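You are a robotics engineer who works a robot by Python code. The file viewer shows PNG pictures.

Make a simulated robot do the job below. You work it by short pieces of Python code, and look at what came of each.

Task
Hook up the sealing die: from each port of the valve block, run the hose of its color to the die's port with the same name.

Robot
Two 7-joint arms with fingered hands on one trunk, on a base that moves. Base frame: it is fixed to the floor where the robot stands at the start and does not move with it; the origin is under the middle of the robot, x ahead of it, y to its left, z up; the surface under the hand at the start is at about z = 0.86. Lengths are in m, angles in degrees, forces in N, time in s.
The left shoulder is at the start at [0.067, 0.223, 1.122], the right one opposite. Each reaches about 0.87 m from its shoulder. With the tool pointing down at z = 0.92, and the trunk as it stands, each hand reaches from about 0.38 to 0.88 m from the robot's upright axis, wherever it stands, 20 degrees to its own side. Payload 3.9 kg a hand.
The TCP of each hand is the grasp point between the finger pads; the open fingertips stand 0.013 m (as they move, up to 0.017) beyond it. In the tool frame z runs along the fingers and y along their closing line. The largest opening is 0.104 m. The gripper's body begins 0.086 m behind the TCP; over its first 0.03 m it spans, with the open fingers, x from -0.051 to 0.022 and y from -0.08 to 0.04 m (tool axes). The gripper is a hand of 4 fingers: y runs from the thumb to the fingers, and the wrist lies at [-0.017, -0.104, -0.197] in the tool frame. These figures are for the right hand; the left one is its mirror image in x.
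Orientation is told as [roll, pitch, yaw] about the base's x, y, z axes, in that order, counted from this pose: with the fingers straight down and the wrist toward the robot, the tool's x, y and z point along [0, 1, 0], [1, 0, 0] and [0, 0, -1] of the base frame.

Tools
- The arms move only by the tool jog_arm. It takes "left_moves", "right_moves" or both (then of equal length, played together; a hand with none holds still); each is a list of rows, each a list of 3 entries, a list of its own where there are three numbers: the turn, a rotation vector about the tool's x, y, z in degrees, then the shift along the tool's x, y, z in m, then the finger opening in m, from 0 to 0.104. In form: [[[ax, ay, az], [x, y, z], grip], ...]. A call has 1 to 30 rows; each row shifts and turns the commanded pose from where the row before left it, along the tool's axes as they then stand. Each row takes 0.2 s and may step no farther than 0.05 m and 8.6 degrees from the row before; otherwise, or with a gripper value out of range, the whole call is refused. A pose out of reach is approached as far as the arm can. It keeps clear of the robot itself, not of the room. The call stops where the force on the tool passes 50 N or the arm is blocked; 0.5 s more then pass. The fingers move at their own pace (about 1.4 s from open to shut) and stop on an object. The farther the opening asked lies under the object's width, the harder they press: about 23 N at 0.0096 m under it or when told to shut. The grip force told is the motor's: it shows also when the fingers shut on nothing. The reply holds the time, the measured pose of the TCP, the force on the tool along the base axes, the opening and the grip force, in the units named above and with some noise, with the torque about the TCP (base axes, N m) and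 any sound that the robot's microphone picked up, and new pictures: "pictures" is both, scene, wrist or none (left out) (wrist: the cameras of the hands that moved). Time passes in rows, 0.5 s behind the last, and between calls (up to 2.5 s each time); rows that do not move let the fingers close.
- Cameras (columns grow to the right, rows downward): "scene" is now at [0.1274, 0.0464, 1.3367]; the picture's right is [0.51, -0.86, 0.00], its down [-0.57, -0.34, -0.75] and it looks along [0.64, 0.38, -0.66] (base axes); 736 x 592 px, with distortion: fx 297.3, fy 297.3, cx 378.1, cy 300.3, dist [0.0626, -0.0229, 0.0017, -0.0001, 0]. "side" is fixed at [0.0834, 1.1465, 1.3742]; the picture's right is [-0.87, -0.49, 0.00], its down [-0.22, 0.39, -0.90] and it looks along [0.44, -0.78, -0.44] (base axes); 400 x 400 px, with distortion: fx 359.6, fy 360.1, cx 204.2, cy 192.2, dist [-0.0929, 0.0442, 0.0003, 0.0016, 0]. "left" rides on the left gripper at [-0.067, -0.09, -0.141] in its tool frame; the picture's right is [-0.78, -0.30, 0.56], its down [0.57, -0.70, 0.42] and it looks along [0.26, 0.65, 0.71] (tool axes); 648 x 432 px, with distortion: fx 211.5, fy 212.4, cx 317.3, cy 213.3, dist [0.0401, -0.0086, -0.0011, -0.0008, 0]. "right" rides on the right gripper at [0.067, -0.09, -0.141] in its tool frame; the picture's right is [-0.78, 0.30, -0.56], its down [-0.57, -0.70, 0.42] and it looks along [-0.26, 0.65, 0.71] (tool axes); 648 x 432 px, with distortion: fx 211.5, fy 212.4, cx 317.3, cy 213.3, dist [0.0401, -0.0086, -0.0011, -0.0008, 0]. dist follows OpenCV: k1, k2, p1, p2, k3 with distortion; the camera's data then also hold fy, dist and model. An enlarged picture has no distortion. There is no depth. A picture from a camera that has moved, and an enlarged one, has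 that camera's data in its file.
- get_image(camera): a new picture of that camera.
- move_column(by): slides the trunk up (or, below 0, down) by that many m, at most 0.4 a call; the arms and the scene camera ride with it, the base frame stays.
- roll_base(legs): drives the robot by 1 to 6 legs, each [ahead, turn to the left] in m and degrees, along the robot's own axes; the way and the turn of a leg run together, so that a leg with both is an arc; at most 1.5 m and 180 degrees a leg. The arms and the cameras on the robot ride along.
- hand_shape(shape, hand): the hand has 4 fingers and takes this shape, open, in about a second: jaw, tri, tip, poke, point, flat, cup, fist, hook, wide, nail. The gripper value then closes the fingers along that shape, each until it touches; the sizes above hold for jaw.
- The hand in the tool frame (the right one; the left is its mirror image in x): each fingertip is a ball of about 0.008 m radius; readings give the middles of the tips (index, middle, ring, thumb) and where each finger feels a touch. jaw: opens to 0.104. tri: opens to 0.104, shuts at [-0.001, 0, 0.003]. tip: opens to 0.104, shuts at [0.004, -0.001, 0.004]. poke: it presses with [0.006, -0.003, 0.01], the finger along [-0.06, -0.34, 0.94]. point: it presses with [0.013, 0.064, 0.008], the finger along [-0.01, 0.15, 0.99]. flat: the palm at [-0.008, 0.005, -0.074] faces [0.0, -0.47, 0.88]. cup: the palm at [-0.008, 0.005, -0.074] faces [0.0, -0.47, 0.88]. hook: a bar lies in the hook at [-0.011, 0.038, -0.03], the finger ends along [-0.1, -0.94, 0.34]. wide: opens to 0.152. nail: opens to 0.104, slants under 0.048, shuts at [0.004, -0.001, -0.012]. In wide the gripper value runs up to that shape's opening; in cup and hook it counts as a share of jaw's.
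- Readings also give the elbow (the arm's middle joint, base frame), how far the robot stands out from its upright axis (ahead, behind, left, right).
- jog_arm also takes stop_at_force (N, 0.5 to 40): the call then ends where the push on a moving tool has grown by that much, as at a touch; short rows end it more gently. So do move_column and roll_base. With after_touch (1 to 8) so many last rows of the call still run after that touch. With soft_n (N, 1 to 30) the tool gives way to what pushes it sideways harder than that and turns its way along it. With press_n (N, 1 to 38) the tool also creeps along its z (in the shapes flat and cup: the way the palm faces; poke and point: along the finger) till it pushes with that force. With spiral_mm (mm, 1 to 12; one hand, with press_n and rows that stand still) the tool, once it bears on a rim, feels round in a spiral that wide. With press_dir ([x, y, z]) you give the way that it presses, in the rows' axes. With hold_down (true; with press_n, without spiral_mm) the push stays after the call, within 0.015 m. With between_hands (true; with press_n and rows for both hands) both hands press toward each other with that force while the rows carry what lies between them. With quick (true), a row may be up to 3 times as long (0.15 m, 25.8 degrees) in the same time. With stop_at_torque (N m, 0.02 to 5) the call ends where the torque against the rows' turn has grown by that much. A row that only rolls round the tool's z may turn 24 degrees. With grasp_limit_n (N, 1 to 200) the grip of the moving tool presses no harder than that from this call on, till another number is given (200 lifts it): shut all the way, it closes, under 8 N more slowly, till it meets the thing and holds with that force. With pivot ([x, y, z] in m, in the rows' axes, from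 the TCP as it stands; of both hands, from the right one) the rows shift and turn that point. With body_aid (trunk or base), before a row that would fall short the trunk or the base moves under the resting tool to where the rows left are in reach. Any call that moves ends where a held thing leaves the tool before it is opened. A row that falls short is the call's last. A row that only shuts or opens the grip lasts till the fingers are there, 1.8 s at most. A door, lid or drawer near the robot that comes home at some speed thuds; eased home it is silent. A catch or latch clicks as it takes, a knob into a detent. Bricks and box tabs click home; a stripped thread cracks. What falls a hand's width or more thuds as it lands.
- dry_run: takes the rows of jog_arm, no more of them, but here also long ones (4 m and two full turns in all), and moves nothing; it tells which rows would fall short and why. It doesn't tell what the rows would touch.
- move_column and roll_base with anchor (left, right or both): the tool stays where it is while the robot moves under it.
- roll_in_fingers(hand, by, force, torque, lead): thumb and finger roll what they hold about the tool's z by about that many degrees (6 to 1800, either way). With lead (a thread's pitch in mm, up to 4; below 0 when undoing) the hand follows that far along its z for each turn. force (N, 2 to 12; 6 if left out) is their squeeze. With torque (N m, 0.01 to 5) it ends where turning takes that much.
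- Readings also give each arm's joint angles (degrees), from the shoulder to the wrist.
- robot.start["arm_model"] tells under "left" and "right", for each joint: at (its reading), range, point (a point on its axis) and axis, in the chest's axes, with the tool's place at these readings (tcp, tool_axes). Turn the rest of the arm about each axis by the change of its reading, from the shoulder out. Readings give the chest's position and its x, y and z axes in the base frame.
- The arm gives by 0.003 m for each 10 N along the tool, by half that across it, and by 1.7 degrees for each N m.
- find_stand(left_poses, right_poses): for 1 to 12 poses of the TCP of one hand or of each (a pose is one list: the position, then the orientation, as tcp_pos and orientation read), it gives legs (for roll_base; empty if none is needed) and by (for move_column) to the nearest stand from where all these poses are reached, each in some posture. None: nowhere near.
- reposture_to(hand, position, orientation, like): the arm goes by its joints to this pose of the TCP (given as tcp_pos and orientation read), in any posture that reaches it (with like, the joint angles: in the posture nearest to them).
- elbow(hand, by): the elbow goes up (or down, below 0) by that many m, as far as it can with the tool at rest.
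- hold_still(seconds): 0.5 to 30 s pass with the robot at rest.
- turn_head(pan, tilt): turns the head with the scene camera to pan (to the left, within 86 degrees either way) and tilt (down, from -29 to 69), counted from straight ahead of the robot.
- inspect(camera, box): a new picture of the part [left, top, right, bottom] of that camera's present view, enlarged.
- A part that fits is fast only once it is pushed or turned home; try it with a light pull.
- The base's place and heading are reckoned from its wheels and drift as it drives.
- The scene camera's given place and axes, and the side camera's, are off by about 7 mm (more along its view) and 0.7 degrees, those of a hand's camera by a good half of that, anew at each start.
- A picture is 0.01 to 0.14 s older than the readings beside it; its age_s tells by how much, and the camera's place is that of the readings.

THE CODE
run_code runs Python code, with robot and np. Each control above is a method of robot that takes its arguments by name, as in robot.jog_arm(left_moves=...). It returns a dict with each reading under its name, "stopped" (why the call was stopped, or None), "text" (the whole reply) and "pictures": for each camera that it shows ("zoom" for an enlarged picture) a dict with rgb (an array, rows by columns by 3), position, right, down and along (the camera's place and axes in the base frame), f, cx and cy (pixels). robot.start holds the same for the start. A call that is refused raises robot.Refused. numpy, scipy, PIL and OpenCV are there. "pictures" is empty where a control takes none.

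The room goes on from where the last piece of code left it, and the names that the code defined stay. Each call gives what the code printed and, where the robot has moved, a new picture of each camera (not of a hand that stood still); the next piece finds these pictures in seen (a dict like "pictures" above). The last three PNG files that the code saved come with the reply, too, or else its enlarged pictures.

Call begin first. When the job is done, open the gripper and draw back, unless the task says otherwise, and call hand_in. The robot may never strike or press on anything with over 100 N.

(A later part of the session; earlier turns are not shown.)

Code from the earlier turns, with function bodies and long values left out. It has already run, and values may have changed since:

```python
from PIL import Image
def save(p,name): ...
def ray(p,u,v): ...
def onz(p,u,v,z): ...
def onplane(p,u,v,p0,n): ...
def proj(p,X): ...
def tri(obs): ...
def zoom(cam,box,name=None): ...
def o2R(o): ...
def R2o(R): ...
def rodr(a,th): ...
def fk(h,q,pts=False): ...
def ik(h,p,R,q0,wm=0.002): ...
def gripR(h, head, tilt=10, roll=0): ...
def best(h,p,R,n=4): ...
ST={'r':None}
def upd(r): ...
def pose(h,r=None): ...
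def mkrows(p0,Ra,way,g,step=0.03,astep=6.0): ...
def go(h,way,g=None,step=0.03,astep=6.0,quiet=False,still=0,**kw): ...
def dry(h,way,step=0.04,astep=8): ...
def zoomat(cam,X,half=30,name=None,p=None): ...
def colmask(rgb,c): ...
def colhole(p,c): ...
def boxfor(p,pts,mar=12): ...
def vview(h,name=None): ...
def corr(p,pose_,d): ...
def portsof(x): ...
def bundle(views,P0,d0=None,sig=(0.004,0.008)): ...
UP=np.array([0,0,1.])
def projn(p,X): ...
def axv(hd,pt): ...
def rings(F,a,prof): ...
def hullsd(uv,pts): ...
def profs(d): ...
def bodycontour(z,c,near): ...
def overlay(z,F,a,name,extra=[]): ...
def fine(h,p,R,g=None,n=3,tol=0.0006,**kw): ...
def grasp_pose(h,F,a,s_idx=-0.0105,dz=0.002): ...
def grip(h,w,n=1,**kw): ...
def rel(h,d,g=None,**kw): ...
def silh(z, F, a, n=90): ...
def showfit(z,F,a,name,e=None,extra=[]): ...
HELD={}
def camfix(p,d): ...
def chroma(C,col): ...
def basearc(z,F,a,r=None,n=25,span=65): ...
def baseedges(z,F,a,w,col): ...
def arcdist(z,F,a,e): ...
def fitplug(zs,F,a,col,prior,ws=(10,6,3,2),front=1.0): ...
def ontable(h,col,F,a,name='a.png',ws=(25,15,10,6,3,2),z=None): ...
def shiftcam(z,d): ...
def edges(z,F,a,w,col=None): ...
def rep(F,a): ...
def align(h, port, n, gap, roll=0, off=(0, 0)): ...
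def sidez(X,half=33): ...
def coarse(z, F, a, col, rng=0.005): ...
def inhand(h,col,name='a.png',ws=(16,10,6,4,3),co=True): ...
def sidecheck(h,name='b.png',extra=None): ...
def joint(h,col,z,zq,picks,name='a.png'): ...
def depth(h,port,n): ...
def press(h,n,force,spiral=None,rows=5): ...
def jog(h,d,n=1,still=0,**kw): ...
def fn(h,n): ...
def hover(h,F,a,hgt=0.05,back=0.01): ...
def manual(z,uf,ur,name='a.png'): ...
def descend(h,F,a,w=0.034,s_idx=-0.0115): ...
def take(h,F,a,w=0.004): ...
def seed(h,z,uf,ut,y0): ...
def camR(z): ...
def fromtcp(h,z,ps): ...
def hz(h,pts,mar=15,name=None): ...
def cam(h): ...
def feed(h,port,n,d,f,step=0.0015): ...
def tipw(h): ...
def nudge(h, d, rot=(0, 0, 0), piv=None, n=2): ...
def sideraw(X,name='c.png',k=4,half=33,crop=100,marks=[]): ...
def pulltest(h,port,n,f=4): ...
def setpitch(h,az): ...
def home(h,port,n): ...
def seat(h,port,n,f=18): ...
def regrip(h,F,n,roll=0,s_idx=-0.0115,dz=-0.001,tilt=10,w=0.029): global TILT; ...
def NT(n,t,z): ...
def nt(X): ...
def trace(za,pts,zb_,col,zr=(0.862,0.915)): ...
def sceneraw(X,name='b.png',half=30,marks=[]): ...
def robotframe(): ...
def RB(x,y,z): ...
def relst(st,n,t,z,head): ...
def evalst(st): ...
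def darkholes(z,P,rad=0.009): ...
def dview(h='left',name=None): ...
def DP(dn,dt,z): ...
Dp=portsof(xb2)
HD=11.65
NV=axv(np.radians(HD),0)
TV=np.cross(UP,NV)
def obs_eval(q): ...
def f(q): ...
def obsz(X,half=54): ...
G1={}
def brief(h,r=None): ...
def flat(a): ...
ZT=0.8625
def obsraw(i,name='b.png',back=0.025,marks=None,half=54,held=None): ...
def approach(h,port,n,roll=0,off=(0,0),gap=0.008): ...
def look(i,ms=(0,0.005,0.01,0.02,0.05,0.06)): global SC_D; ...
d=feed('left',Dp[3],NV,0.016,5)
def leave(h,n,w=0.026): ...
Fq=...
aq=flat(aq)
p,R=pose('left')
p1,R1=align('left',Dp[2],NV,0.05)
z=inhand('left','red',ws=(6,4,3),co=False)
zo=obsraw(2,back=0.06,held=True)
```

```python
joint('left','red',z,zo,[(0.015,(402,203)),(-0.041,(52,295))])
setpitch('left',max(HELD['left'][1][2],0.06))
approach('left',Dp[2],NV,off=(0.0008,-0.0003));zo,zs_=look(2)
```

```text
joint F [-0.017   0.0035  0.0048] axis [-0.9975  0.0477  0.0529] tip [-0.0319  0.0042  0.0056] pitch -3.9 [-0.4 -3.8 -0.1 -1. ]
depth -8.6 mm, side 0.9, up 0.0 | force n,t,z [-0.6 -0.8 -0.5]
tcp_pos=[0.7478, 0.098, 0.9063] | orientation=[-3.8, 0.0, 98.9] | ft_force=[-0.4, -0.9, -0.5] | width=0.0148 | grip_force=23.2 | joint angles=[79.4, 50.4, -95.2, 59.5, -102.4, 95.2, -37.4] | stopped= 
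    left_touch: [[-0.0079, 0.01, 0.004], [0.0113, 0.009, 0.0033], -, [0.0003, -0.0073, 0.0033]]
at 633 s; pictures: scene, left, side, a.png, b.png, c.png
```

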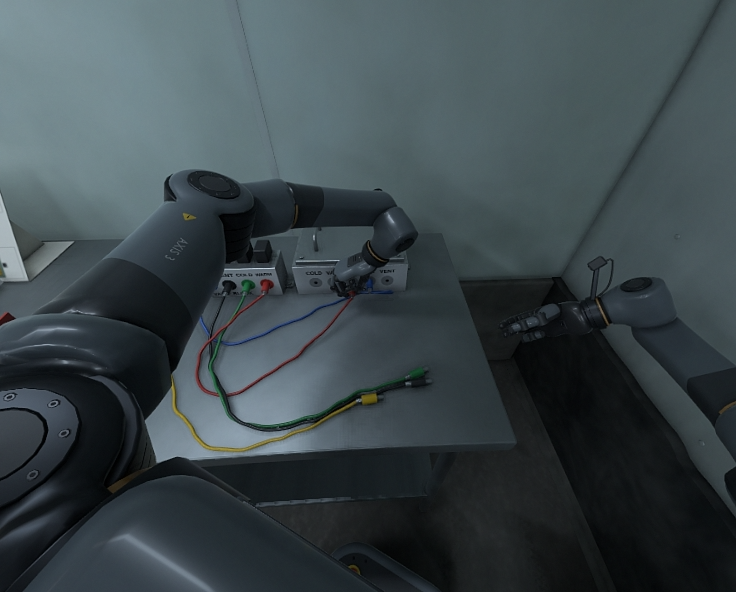

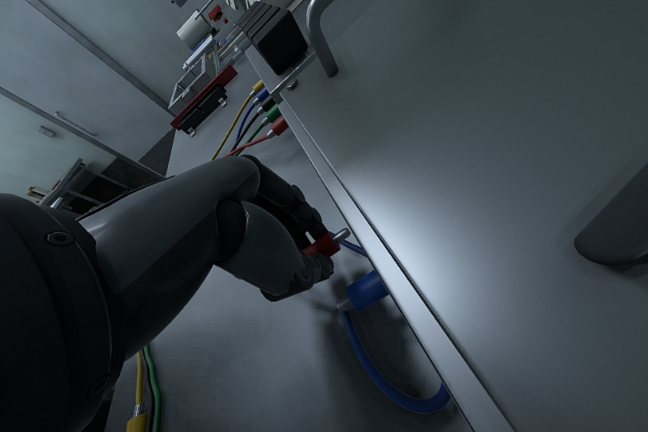

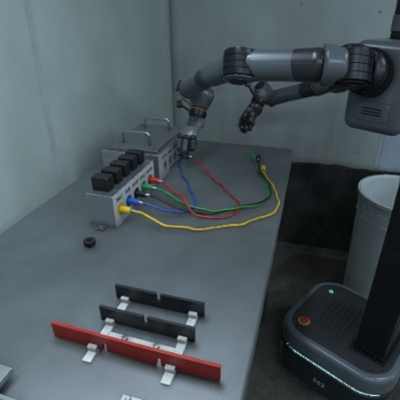

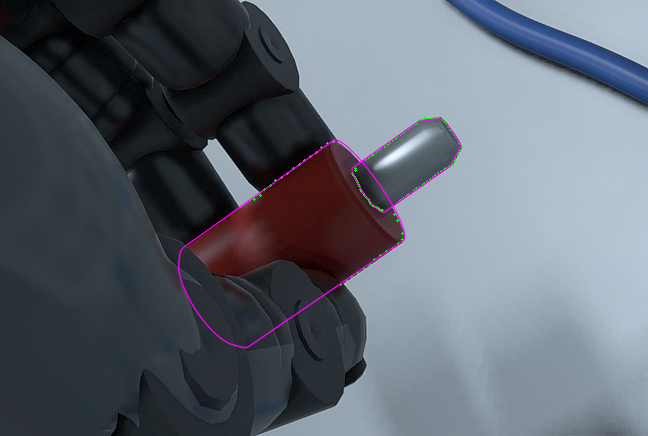

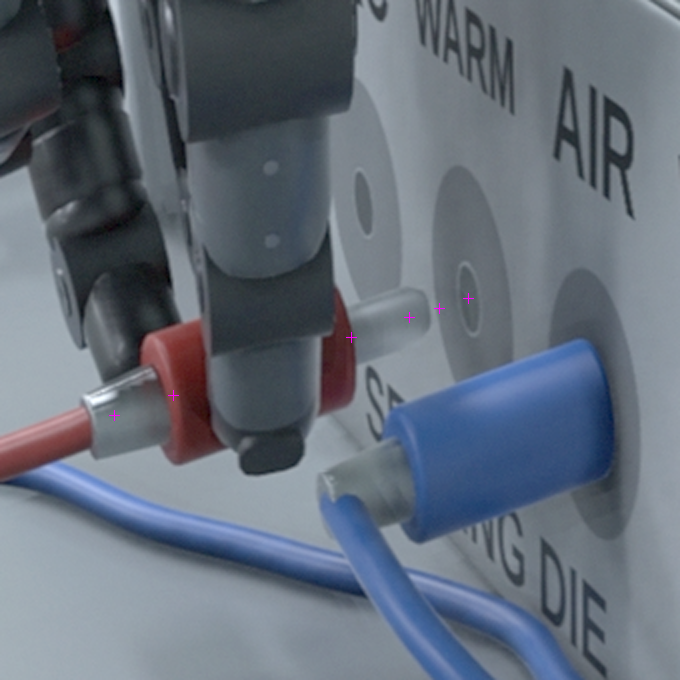

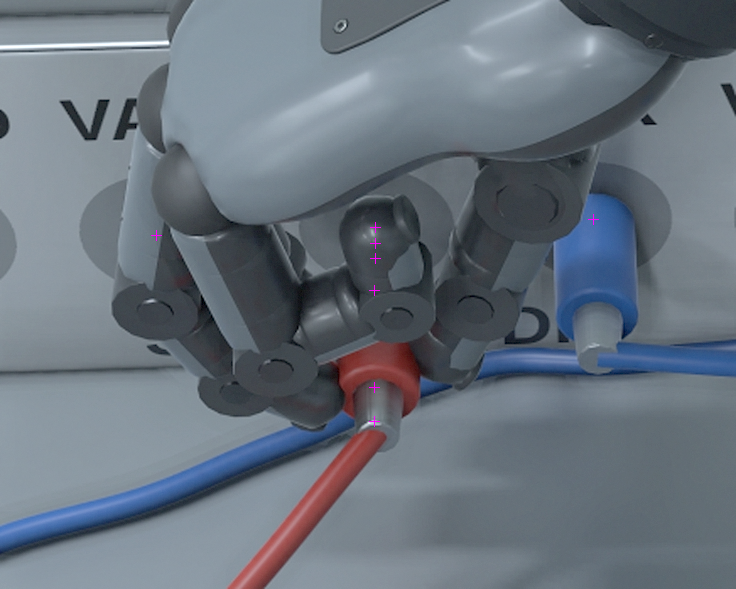

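```python
nudge('left',0.0015*TV-0.0005*UP)
d=feed('left',Dp[2],NV,0.017,5)
if d>0.0035: print('snap:',home('left',Dp[2],NV))
zo,zs_=look(2,(0,0.041))
```

```text
tcp_pos=[0.7617, 0.1038, 0.9058] | orientation=[-3.8, 0.0, 98.9] | ft_force=[-2.4, -2.6, -0.4] | width=0.0149 | grip_force=23.1 | joint angles=[79.2, 48.9, -95.2, 55.1, -102.6, 94.5, -40.3] | stopped= stopped in row 12 (left hand): the force on the tool changed by as much as was asked; the 
    left_touch: [[-0.0081, 0.0097, 0.0039], [0.0113, 0.01, 0.0028], -, [-0.0005, -0.0078, 0.0027]]
depth 6.2 mm, side 3.8, up -0.5 | force n,t,z [-2.9 -2.1 -0.4]
depth 6.2 mm, side 3.8, up -0.5 | force n,t,z [-2.9 -2.1 -0.4]
tcp_pos=[0.7663, 0.1028, 0.9058] | orientation=[-3.5, -0.1, 99.0] | ft_force=[-12.0, -2.6, 0.9] | width=0.0148 | grip_force=22.9 | joint angles=[78.9, 47.3, -95.1, 51.5, -102.5, 94.3, -42.4] | stopped= 
    left_touch: [[-0.0075, 0.0103, 0.003], [0.0105, 0.0092, 0.0022], -, [-0.0007, -0.0071, 0.0029]]
depth 10.4 mm, side 2.0, up -0.6 | force n,t,z [-12.3  -0.1   0.9]
tcp_pos=[0.7694, 0.1041, 0.9056] | orientation=[-4.2, -0.3, 99.6] | ft_force=[-10.0, -0.1, 2.0] | width=0.0148 | grip_force=23.4 | joint angles=[78.9, 46.8, -95.2, 50.6, -102.8, 94.2, -41.8] | stopped= stopped in row 9 (left hand): the force on the tool changed by as much as was asked; the c
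    left_touch: [[-0.0083, 0.0101, 0.0028], [0.0113, 0.0103, 0.0032], -, [0.0014, -0.0082, 0.0034]]
    heard: snap
depth 13.8 mm, side 3.0, up -0.4 | force n,t,z [-9.8  1.9  2. ]
snap: True
at 641 s; pictures: scene, left, side, b.png, c.png
```

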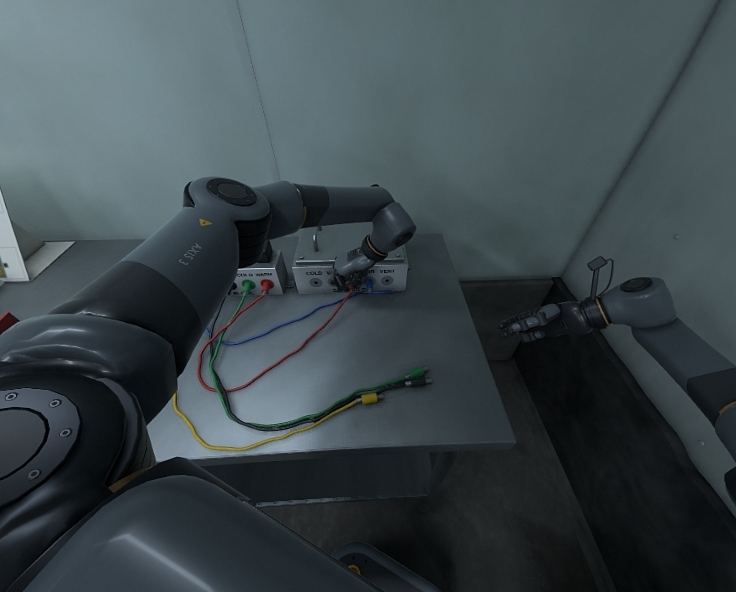

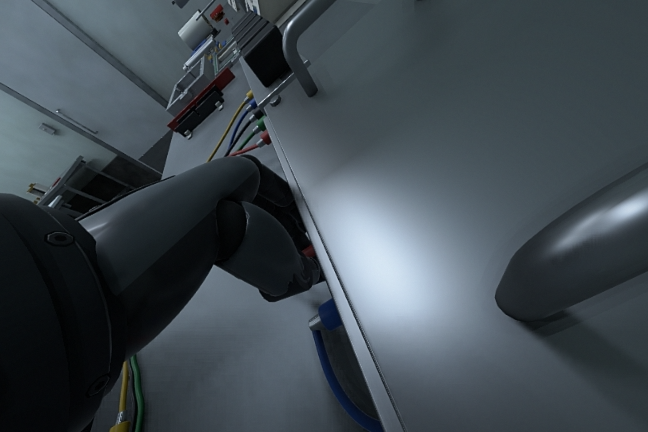

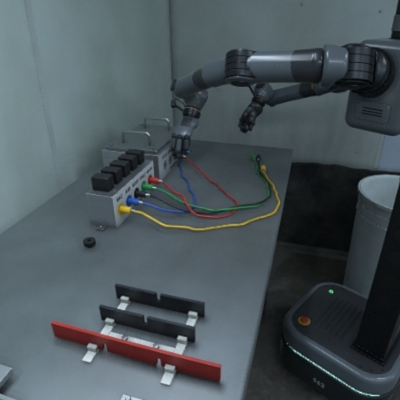

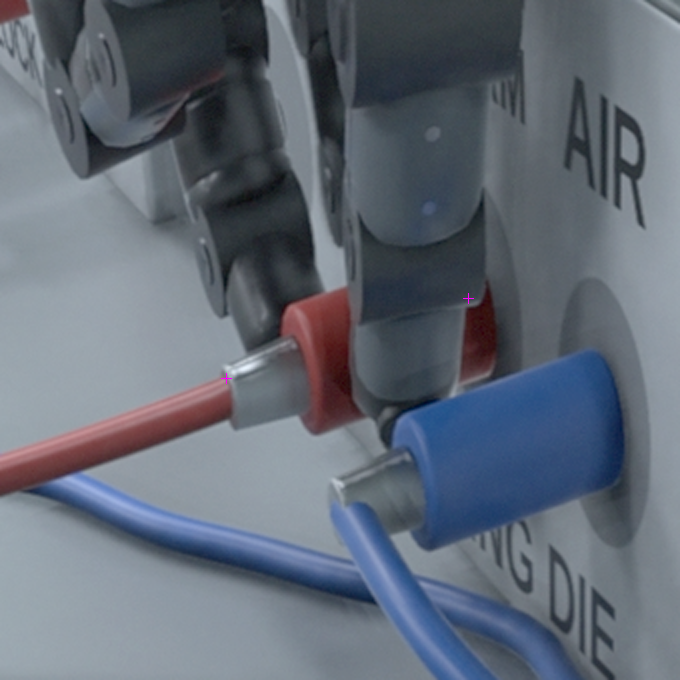

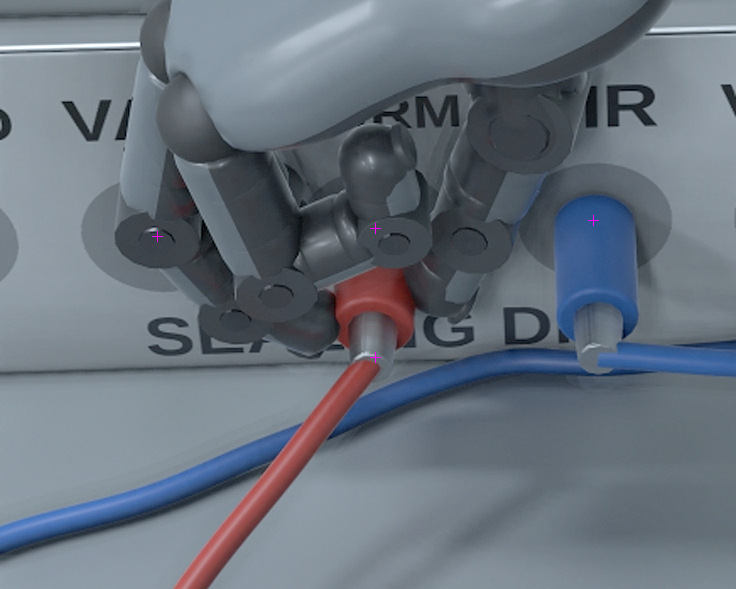

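```python
seat('left',Dp[2],NV,17);brief('left')
if pulltest('left',Dp[2],NV):
    leave('left',NV,0.025)
    zo=obsraw(2,'b.png',back=0.022,marks=[Dp[2],Dp[2]-0.041*NV,Dp[3]-0.041*NV])
    F,a=G1['green'];F[2]=ZT+0.009;ph,Rh=hover('left',F,a,0.06,back=0.02)
    way=[(ph+0.03*UP+0.05*NV,gripR('left',HD-50,3)),(ph,Rh)];dry('left',way)
    go('left',way,0.04)
    z=hz('left',[F+0.015*a,F-0.045*a,G1['black'][0]+0.015*a],25)
    Fq,aq,z=ontable('left','green',coarse(z,F,a,'green',0.008),a,'a.png',ws=(14,10,6,3,2),z=z);print(nt(Fq))
```

```text
depth 13.8 mm, side 3.0, up -0.3 | force n,t,z [-11.7   1.    0. ]
depth 13.9 mm, side 3.1, up -0.2 | force n,t,z [-15.    0.4  -0.6]
depth 14.1 mm, side 3.3, up -0.2 | force n,t,z [-16.8   0.7  -0.5]
depth 14.2 mm, side 3.2, up -0.2 | force n,t,z [-19.1   1.   -0.8]
tcp_pos=[0.7698, 0.1043, 0.906] | orientation=[-3.8, -0.2, 99.9] | ft_force=[-19.0, -3.9, 0.1] | mean force=[-18.92, -2.83, -0.78] | width=0.015 | grip_force=23.1 | joint angles=[78.8, 46.2, -95.1, 49.3, -102.6, 94.4, -42.5] | stopped= 
    left_touch: [[-0.0083, 0.0091, 0.0034], [0.0109, 0.0094, 0.0028], -, [0.001, -0.008, 0.0027]]
depth 14.7 mm, side 4.3, up -0.4 | force n,t,z [ 4.4 -2.6  0.5]
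holds
9 every row is in reach
left fingertips at the last pose, as now bent (base frame): [[0.565, -0.057, 0.931], [0.555, -0.04, 0.93], [0.521, -0.034, 0.987], [0.525, -0.07, 0.932]]
tcp_pos=[0.5411, -0.0594, 0.9342] | orientation=[-3.2, 0.3, 29.7] | ft_force=[-0.5, 0.0, 0.4] | width=0.0375 | grip_force=0.0 | joint angles=[89.5, 54.3, -97.3, 119.1, -121.5, 89.2, -44.5] | stopped= 
green F [ 0.5616 -0.0942  0.8714] head -55.8 pitch 1.2
[ 0.531  -0.2057  0.8714]
at 661 s; pictures: scene, left, side, b.png, a.png
```

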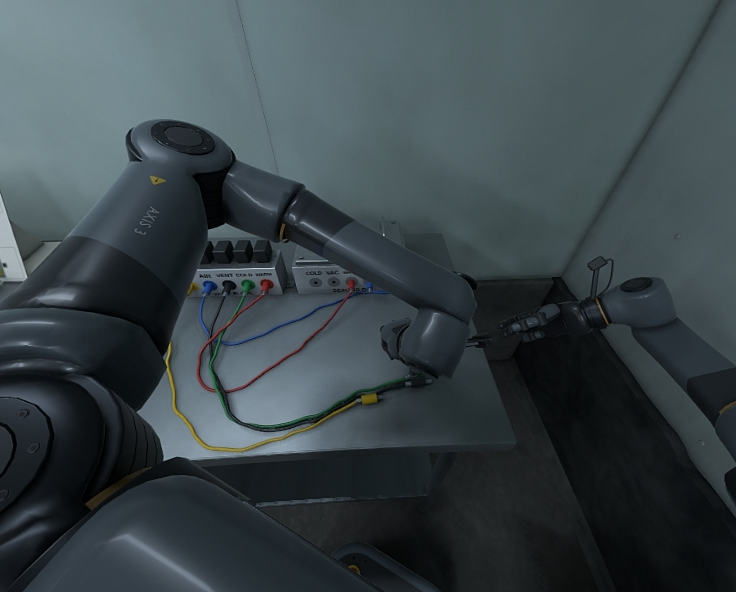

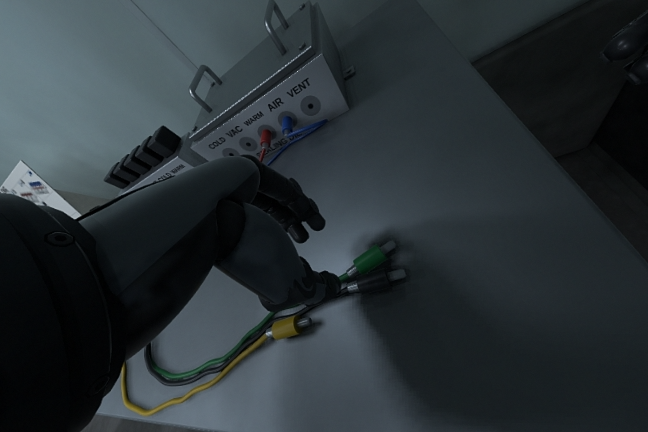

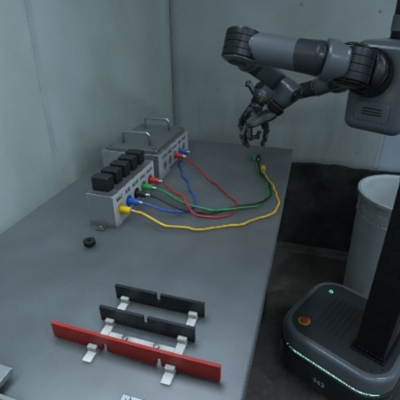

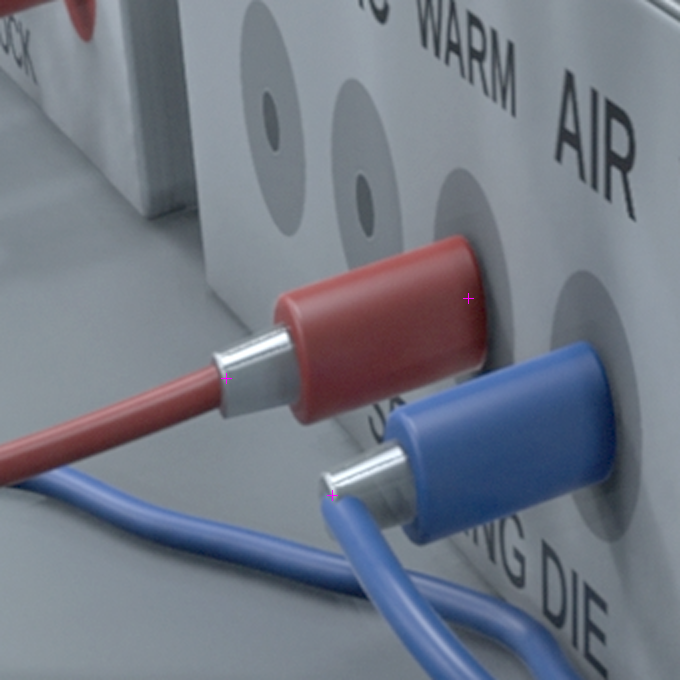

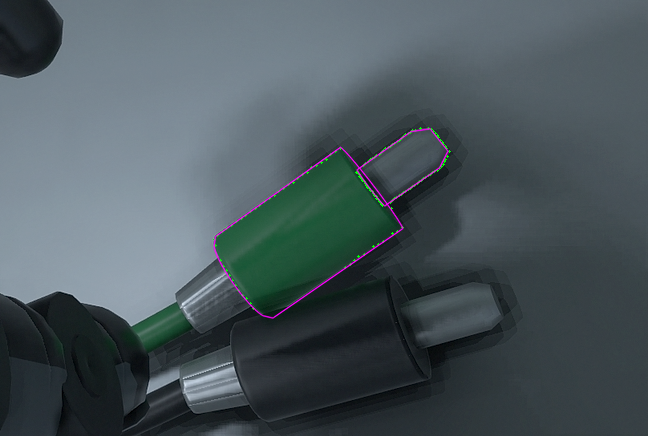

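```python
aq=flat(aq);lq=np.cross(UP,aq);Rt=gripR('left',np.degrees(np.arctan2(aq[1],aq[0])),-4)
grip('left',0.05);th=np.array(ST['r']['left_fingertips'][3]);print(th)
def thumbat(s,l,hh): return Fq+aq*s+lq*l+UP*hh-Rt@th
fine('left',thumbat(-0.003,-0.0128,0.028),Rt)
go('left',[(thumbat(-0.003,-0.0125,0.013),Rt),(thumbat(-0.004,-0.009,0.002),Rt)],step=0.002,stop_at_force=3)
z=hz('left',[Fq+0.015*aq,Fq-0.045*aq,G1['black'][0]+0.015*aq],30,'a.png')
zo=obsz(Fq,54);save(zo,'b.png')
```

```text
[ 0.0001 -0.0329  0.0018]
tcp_pos=[0.5804, -0.0778, 0.8738] | orientation=[3.8, 0.1, 34.1] | ft_force=[0.0, 0.7, 0.1] | width=0.048 | grip_force=0.1 | joint angles=[84.5, 42.3, -99.0, 98.7, -119.7, 88.6, -50.3] | stopped=
at 667 s; pictures: scene, left, side, a.png, b.png
```

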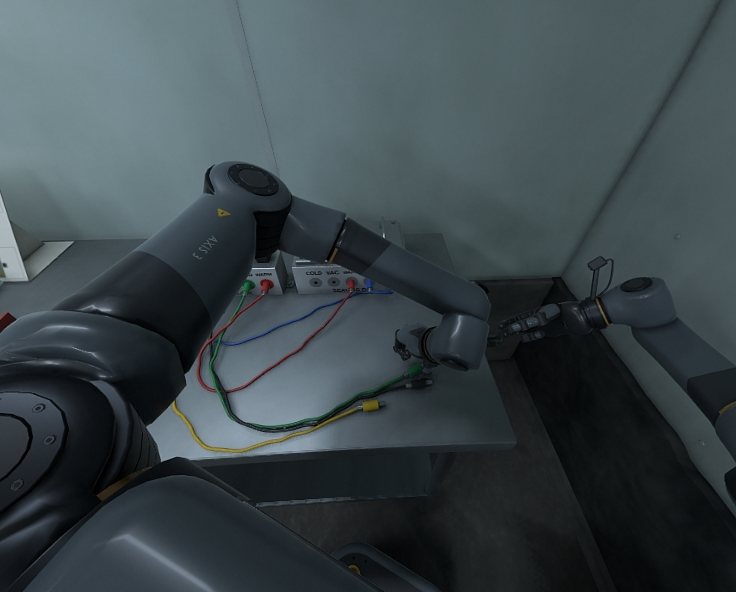

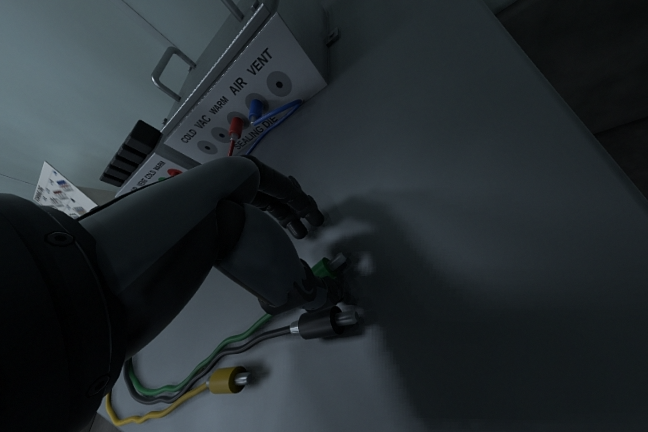

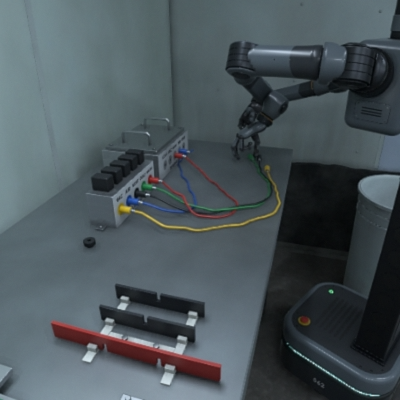

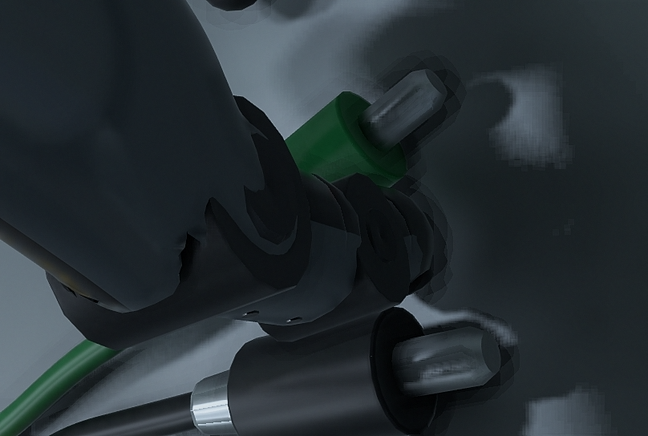

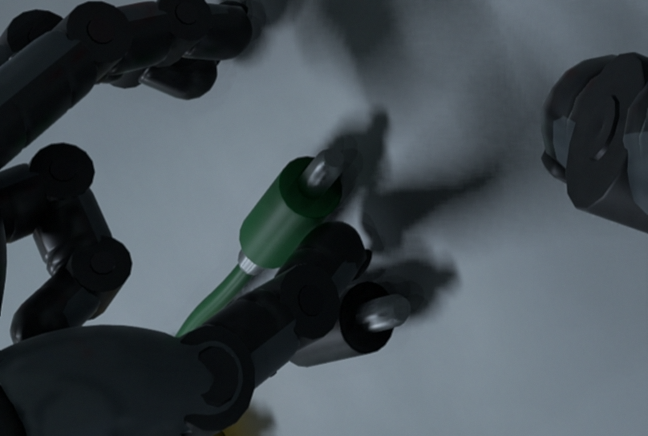

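```python
go('left',[(thumbat(-0.012,0.0,0.002),Rt),(thumbat(-0.018,0.012,0.002),Rt),(thumbat(-0.018,0.03,0.002),Rt)],step=0.004,stop_at_force=3)
p,R=pose('left');go('left',[(p-0.004*lq+0.004*UP,R),(p-0.008*lq+0.06*UP-0.025*aq,R)],0.034,quiet=True)
F=Fq+0.042*lq
z=hz('left',[F+0.02*aq,F-0.045*aq,F+0.02*lq,F-0.02*lq],25,'a.png')
zoom('scene',[340,340,450,428],'b.png');
```

```text
tcp_pos=[0.6036, -0.044, 0.8758] | orientation=[4.2, -0.1, 34.1] | ft_force=[-0.1, 0.4, 0.7] | width=0.048 | grip_force=0.0 | joint angles=[84.6, 47.9, -100.4, 99.7, -120.6, 85.7, -53.9] | stopped=
at 672 s; pictures: scene, left, side, a.png, b.png
```

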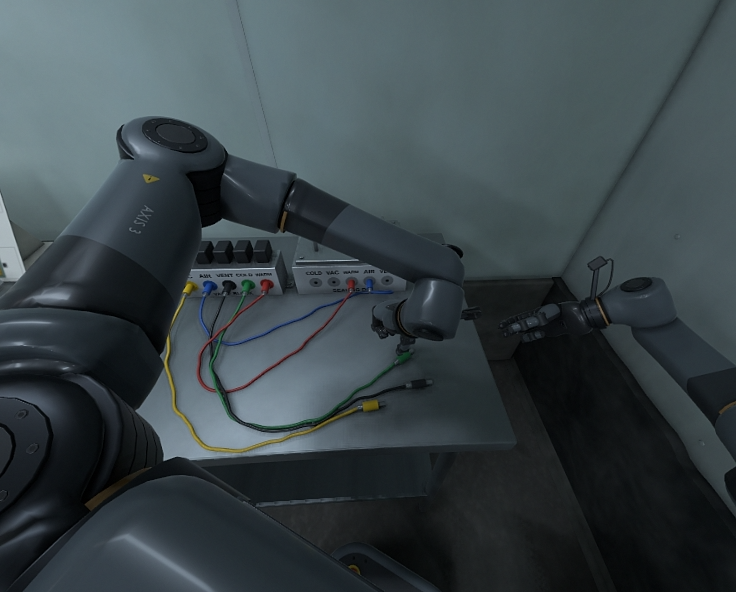

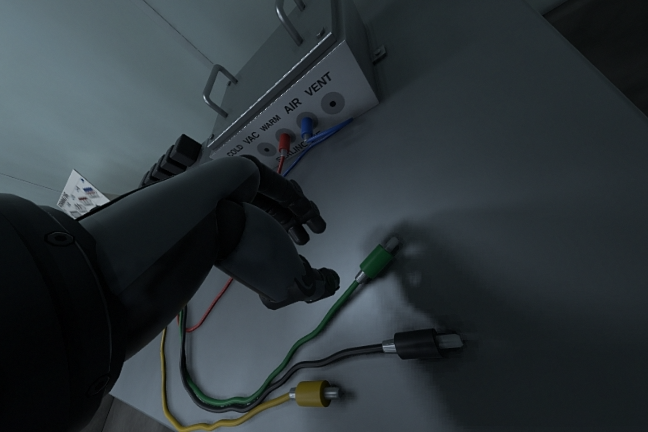

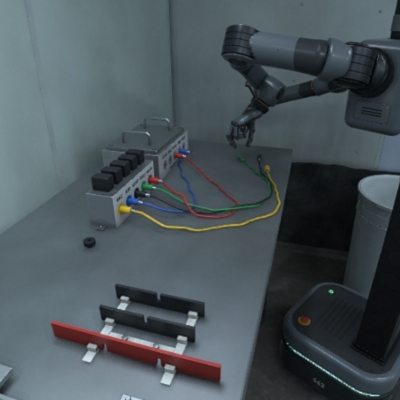

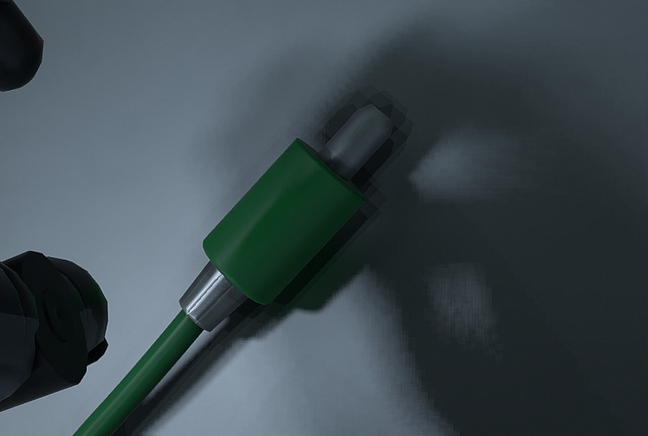

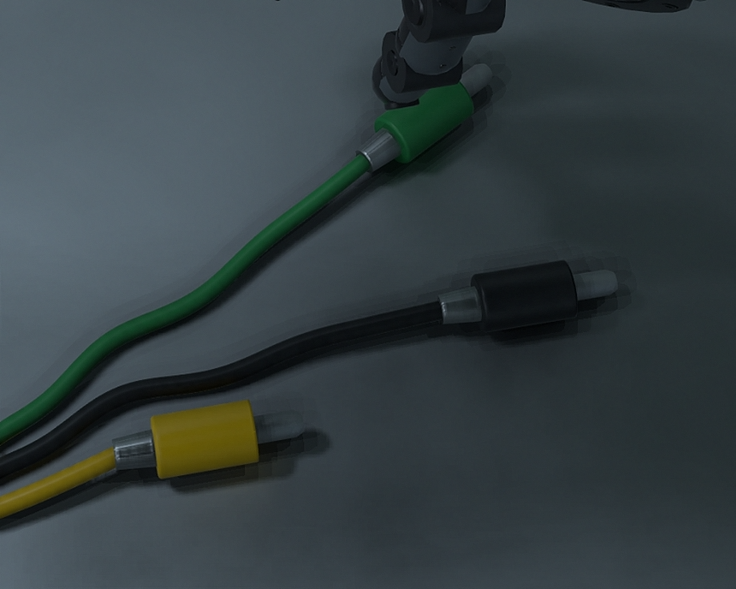

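```python
F,a=manual(z,(330,167),(233,275),'c.png')
Fq,aq,z=ontable('left','green',F,a,'c.png',ws=(6,4,3,2),z=z);aq=flat(aq);print(nt(Fq))
p,R=pose('left');pg,Rg=grasp_pose('left',Fq,aq);go('left',[(pg+0.05*UP,Rg)],quiet=True)
pg,Rg=descend('left',Fq,aq,w=0.033,s_idx=-0.0102)
jog('left',-0.0008*UP,still=2)
take('left',Fq,aq)
rel('left',0.03*UP,step=0.008,quiet=True)
z=inhand('left','green','c.png',ws=(10,6,4,3))
p1,R1=align('left',Dp[0],NV,0.05);p,R=pose('left')
go('left',[(p+0.04*UP+0.02*NV,R),(NT(0.66,-0.05,0.96),gripR('left',HD-25,3)),(p1+0.05*UP,R1),(p1+0.02*UP,R1)],step=0.012,astep=4)
z=inhand('left','green',ws=(6,4,3),co=False);zo=obsraw(0,back=0.06,held=True)
```

```text
[ 0.6035 -0.0618  0.8715] 0.030081403094128083 -40.533084263848615
green F [ 0.6033 -0.0618  0.8712] head -42.8 pitch 1.7
[ 0.5784 -0.1824  0.8712]
tcp_pos=[0.5875, -0.0505, 0.8727] | orientation=[-3.1, 0.0, 47.4] | ft_force=[1.2, 0.2, 0.3] | width=0.033 | grip_force=0.0 | joint angles=[82.9, 46.5, -99.1, 101.3, -120.3, 89.3, -36.6] | stopped= stopped in row 9 (left hand): the force on the tool changed by as much as was asked; the c
expected z 0.8747719191420076
tcp_pos=[0.588, -0.0492, 0.8724] | orientation=[-3.2, -0.2, 47.3] | ft_force=[1.2, -0.4, 0.7] | mean force=[0.11, 0.04, 0.71] | width=0.0157 | grip_force=23.2 | joint angles=[82.8, 46.4, -99.1, 101.2, -120.3, 89.3, -36.6] | stopped= 
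    left_touch: [[-0.0076, 0.0105, 0.0028], [0.0107, 0.0109, 0.0026], -, [0.0002, -0.0067, 0.0023]]
held (array([-0.0197,  0.0011,  0.0023]), array([-0.9984, -0.0009,  0.0558]))
tips [[-0.008, 0.0152, 0.0041], [0.0107, 0.0155, 0.003], [-0.0002, -0.0132, 0.0017]] y0 0.0011
in hand F [-0.0176  0.0008  0.0018] axis [-0.9986 -0.0479 -0.0229] tip [-0.0326  0.0001  0.0014] pitch in base 4.2
tcp_pos=[0.6869, 0.1837, 0.9231] | orientation=[1.6, -0.1, 104.3] | ft_force=[0.0, -0.7, -0.2] | width=0.0156 | grip_force=22.8 | joint angles=[77.7, 68.8, -95.3, 77.1, -98.7, 97.7, -35.9] | stopped= 
    left_touch: [[-0.0082, 0.0106, 0.0033], [0.0107, 0.0086, 0.0029], -, [0.0001, -0.0085, 0.0016]]
tips [[-0.0083, 0.0138, 0.003], [0.0114, 0.0148, 0.0019], [-0.0002, -0.014, 0.002]] y0 0.0001
in hand F [-0.0177  0.0002  0.0016] axis [-0.9991 -0.0384 -0.0169] tip [-0.0327 -0.0004  0.0014] pitch in base -0.6
at 691 s; pictures: scene, left, side, c.png, a.png, b.png
```

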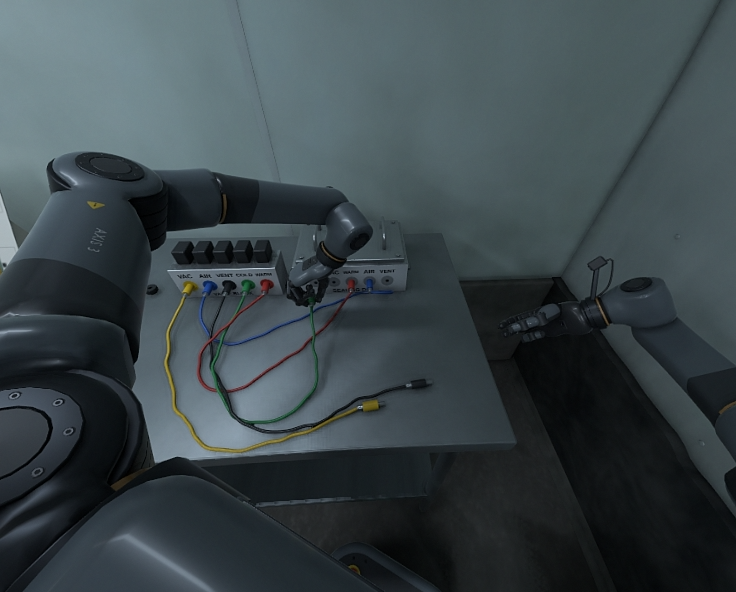

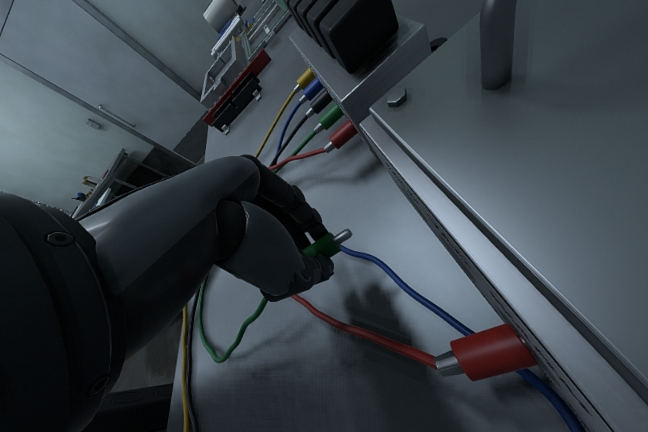

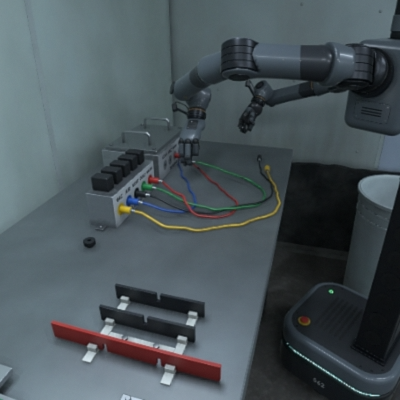

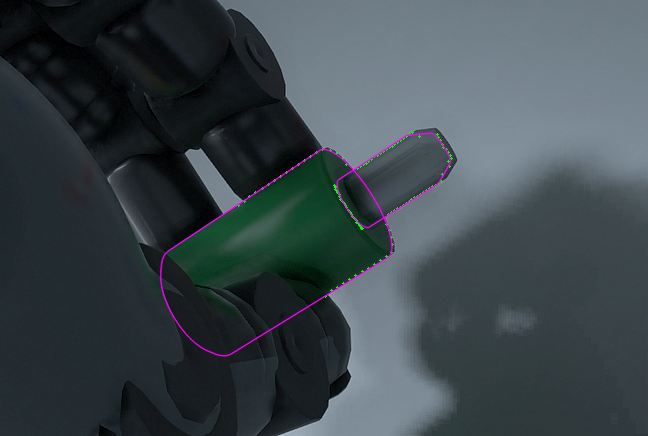

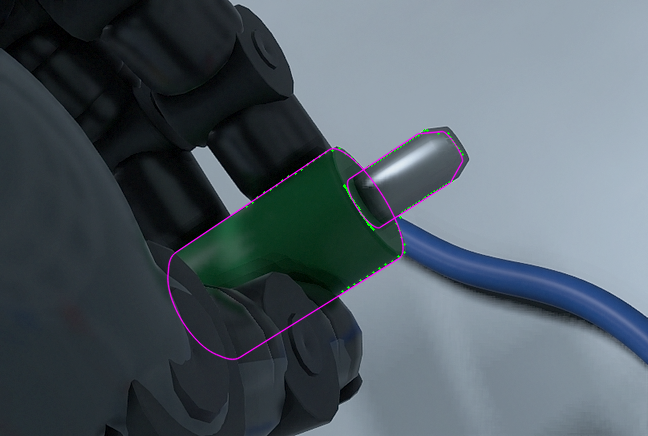

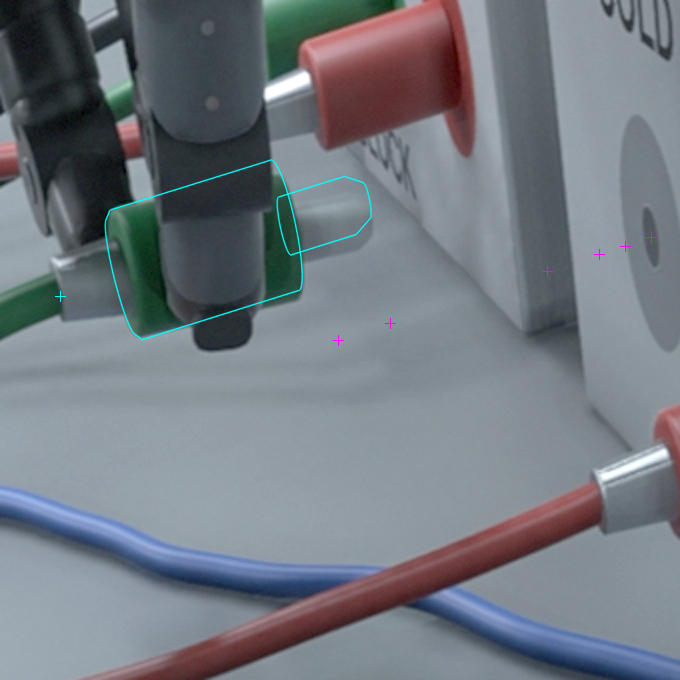

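```python
print(HELD)
print(pose('left'))
```

```text
{'right': (array([ 0.0185, -0.0003,  0.0052]), array([0.9967, 0.0035, 0.0816])), 'left': (array([-0.0177,  0.0002,  0.0016]), array([-0.9991, -0.0384, -0.0169]))}
(array([0.6866, 0.1837, 0.9234]), array([[-0.9686, -0.247 , -0.0275],
       [-0.2469,  0.969 , -0.0052],
       [ 0.0279,  0.0017, -0.9996]]))
at 691 s; pictures: none, as the robot has not moved
```

```python
joint('left','green',z,zo,[(0.015,(373,217)),(-0.041,(57,290))])
Image.fromarray(zo['rgb']).save('b.png')
```

```text
joint F [-0.018   0.0015  0.0036] axis [-0.9985  0.0002  0.0552] tip [-0.0329  0.0015  0.0044] pitch -4.8 [ 0.1 -2.1 -0.1  1.4]
at 691 s; pictures: a.png, b.png
```

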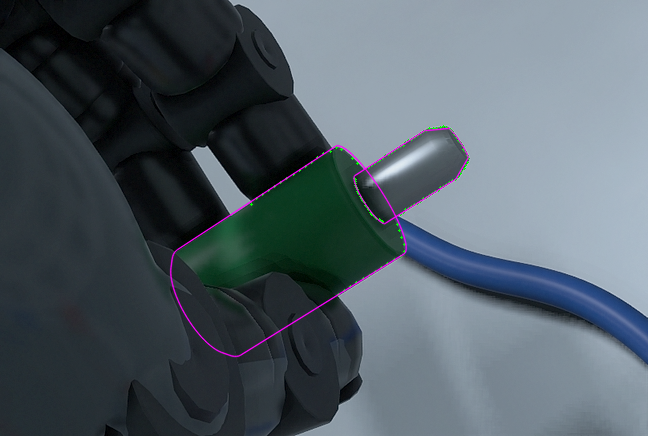

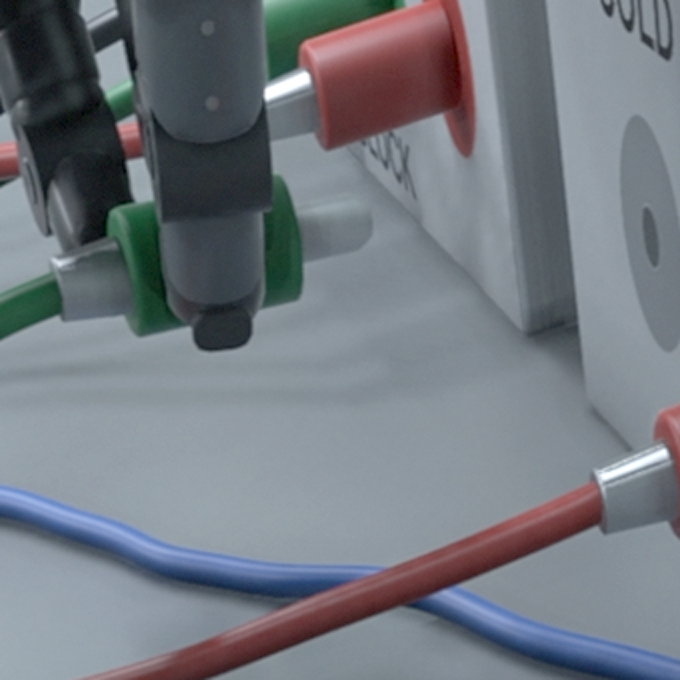

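```python
setpitch('left',max(HELD['left'][1][2],0.06))
approach('left',Dp[0],NV,off=(0.0015,-0.0005))
zo,zs_=look(0)
```

```text
depth -6.5 mm, side 1.4, up 1.0 | force n,t,z [ 0.4  0.3 -0.3]
tcp_pos=[0.7294, 0.1941, 0.9062] | orientation=[-3.6, 0.3, 101.7] | ft_force=[0.3, 0.4, -0.3] | width=0.0151 | grip_force=22.7 | joint angles=[76.3, 65.4, -95.7, 70.1, -103.3, 91.7, -38.5] | stopped= 
    left_touch: [[-0.0082, 0.0102, 0.0025], [0.0099, 0.0087, 0.0034], -, [0.0008, -0.0084, 0.0016]]
at 695 s; pictures: scene, left, side, b.png, c.png
```

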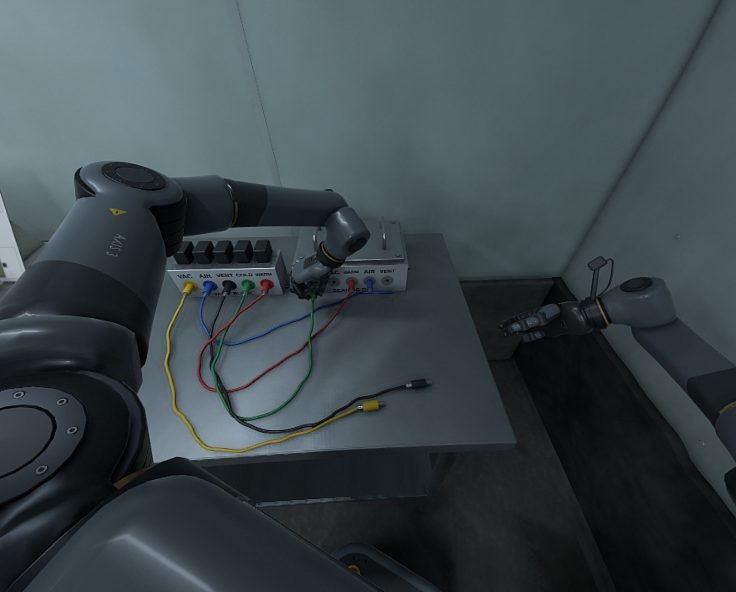

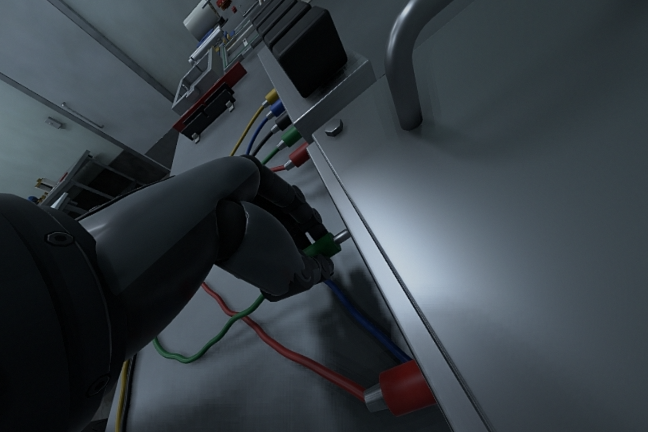

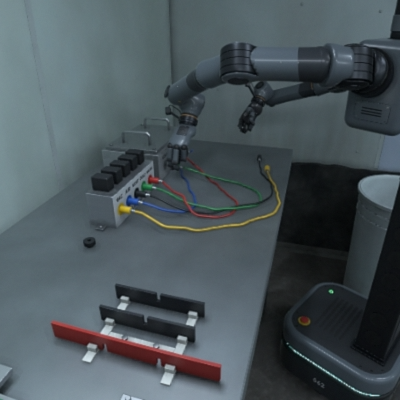

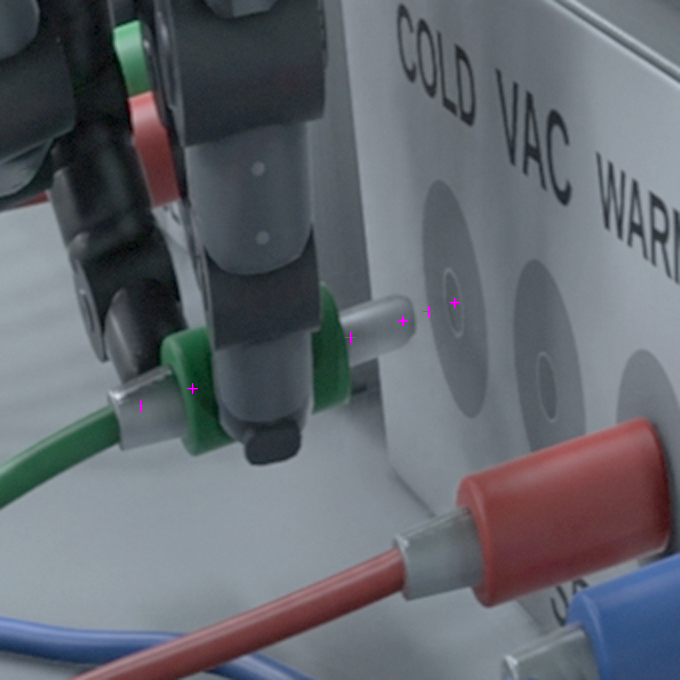

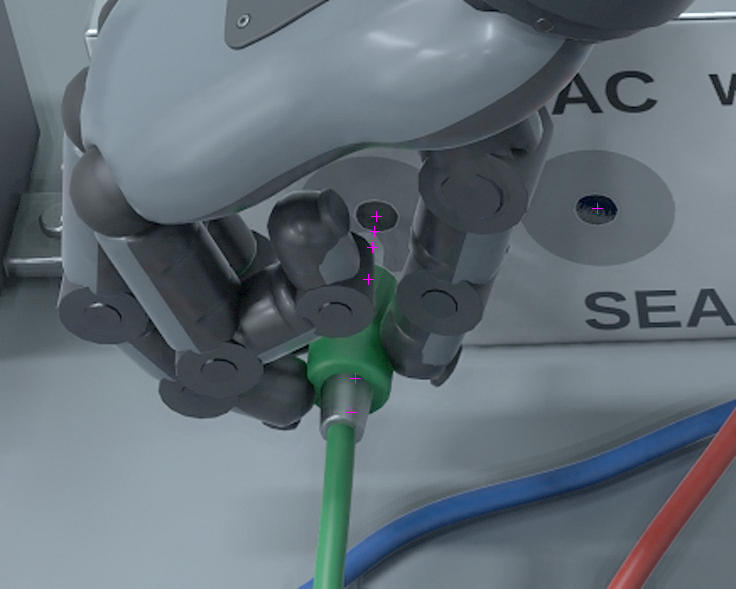

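```python
nudge('left',-0.0012*TV+0.0003*UP)
d=feed('left',Dp[0],NV,0.016,5)
zo,zs_=look(0)
```

```text
tcp_pos=[0.7417, 0.1966, 0.9038] | orientation=[-3.4, 0.3, 101.6] | ft_force=[-4.0, -0.4, -0.4] | width=0.0157 | grip_force=22.7 | joint angles=[76.2, 63.4, -95.4, 65.7, -103.3, 91.4, -41.0] | stopped= 
    left_touch: [[-0.0084, 0.0088, 0.0027], [0.0115, 0.0094, 0.003], -, [-0.0002, -0.0081, 0.0024]]
depth 6.0 mm, side 1.3, up -1.5 | force n,t,z [-4.   0.4 -0.4]
at 698 s; pictures: scene, left, side, b.png, c.png
```

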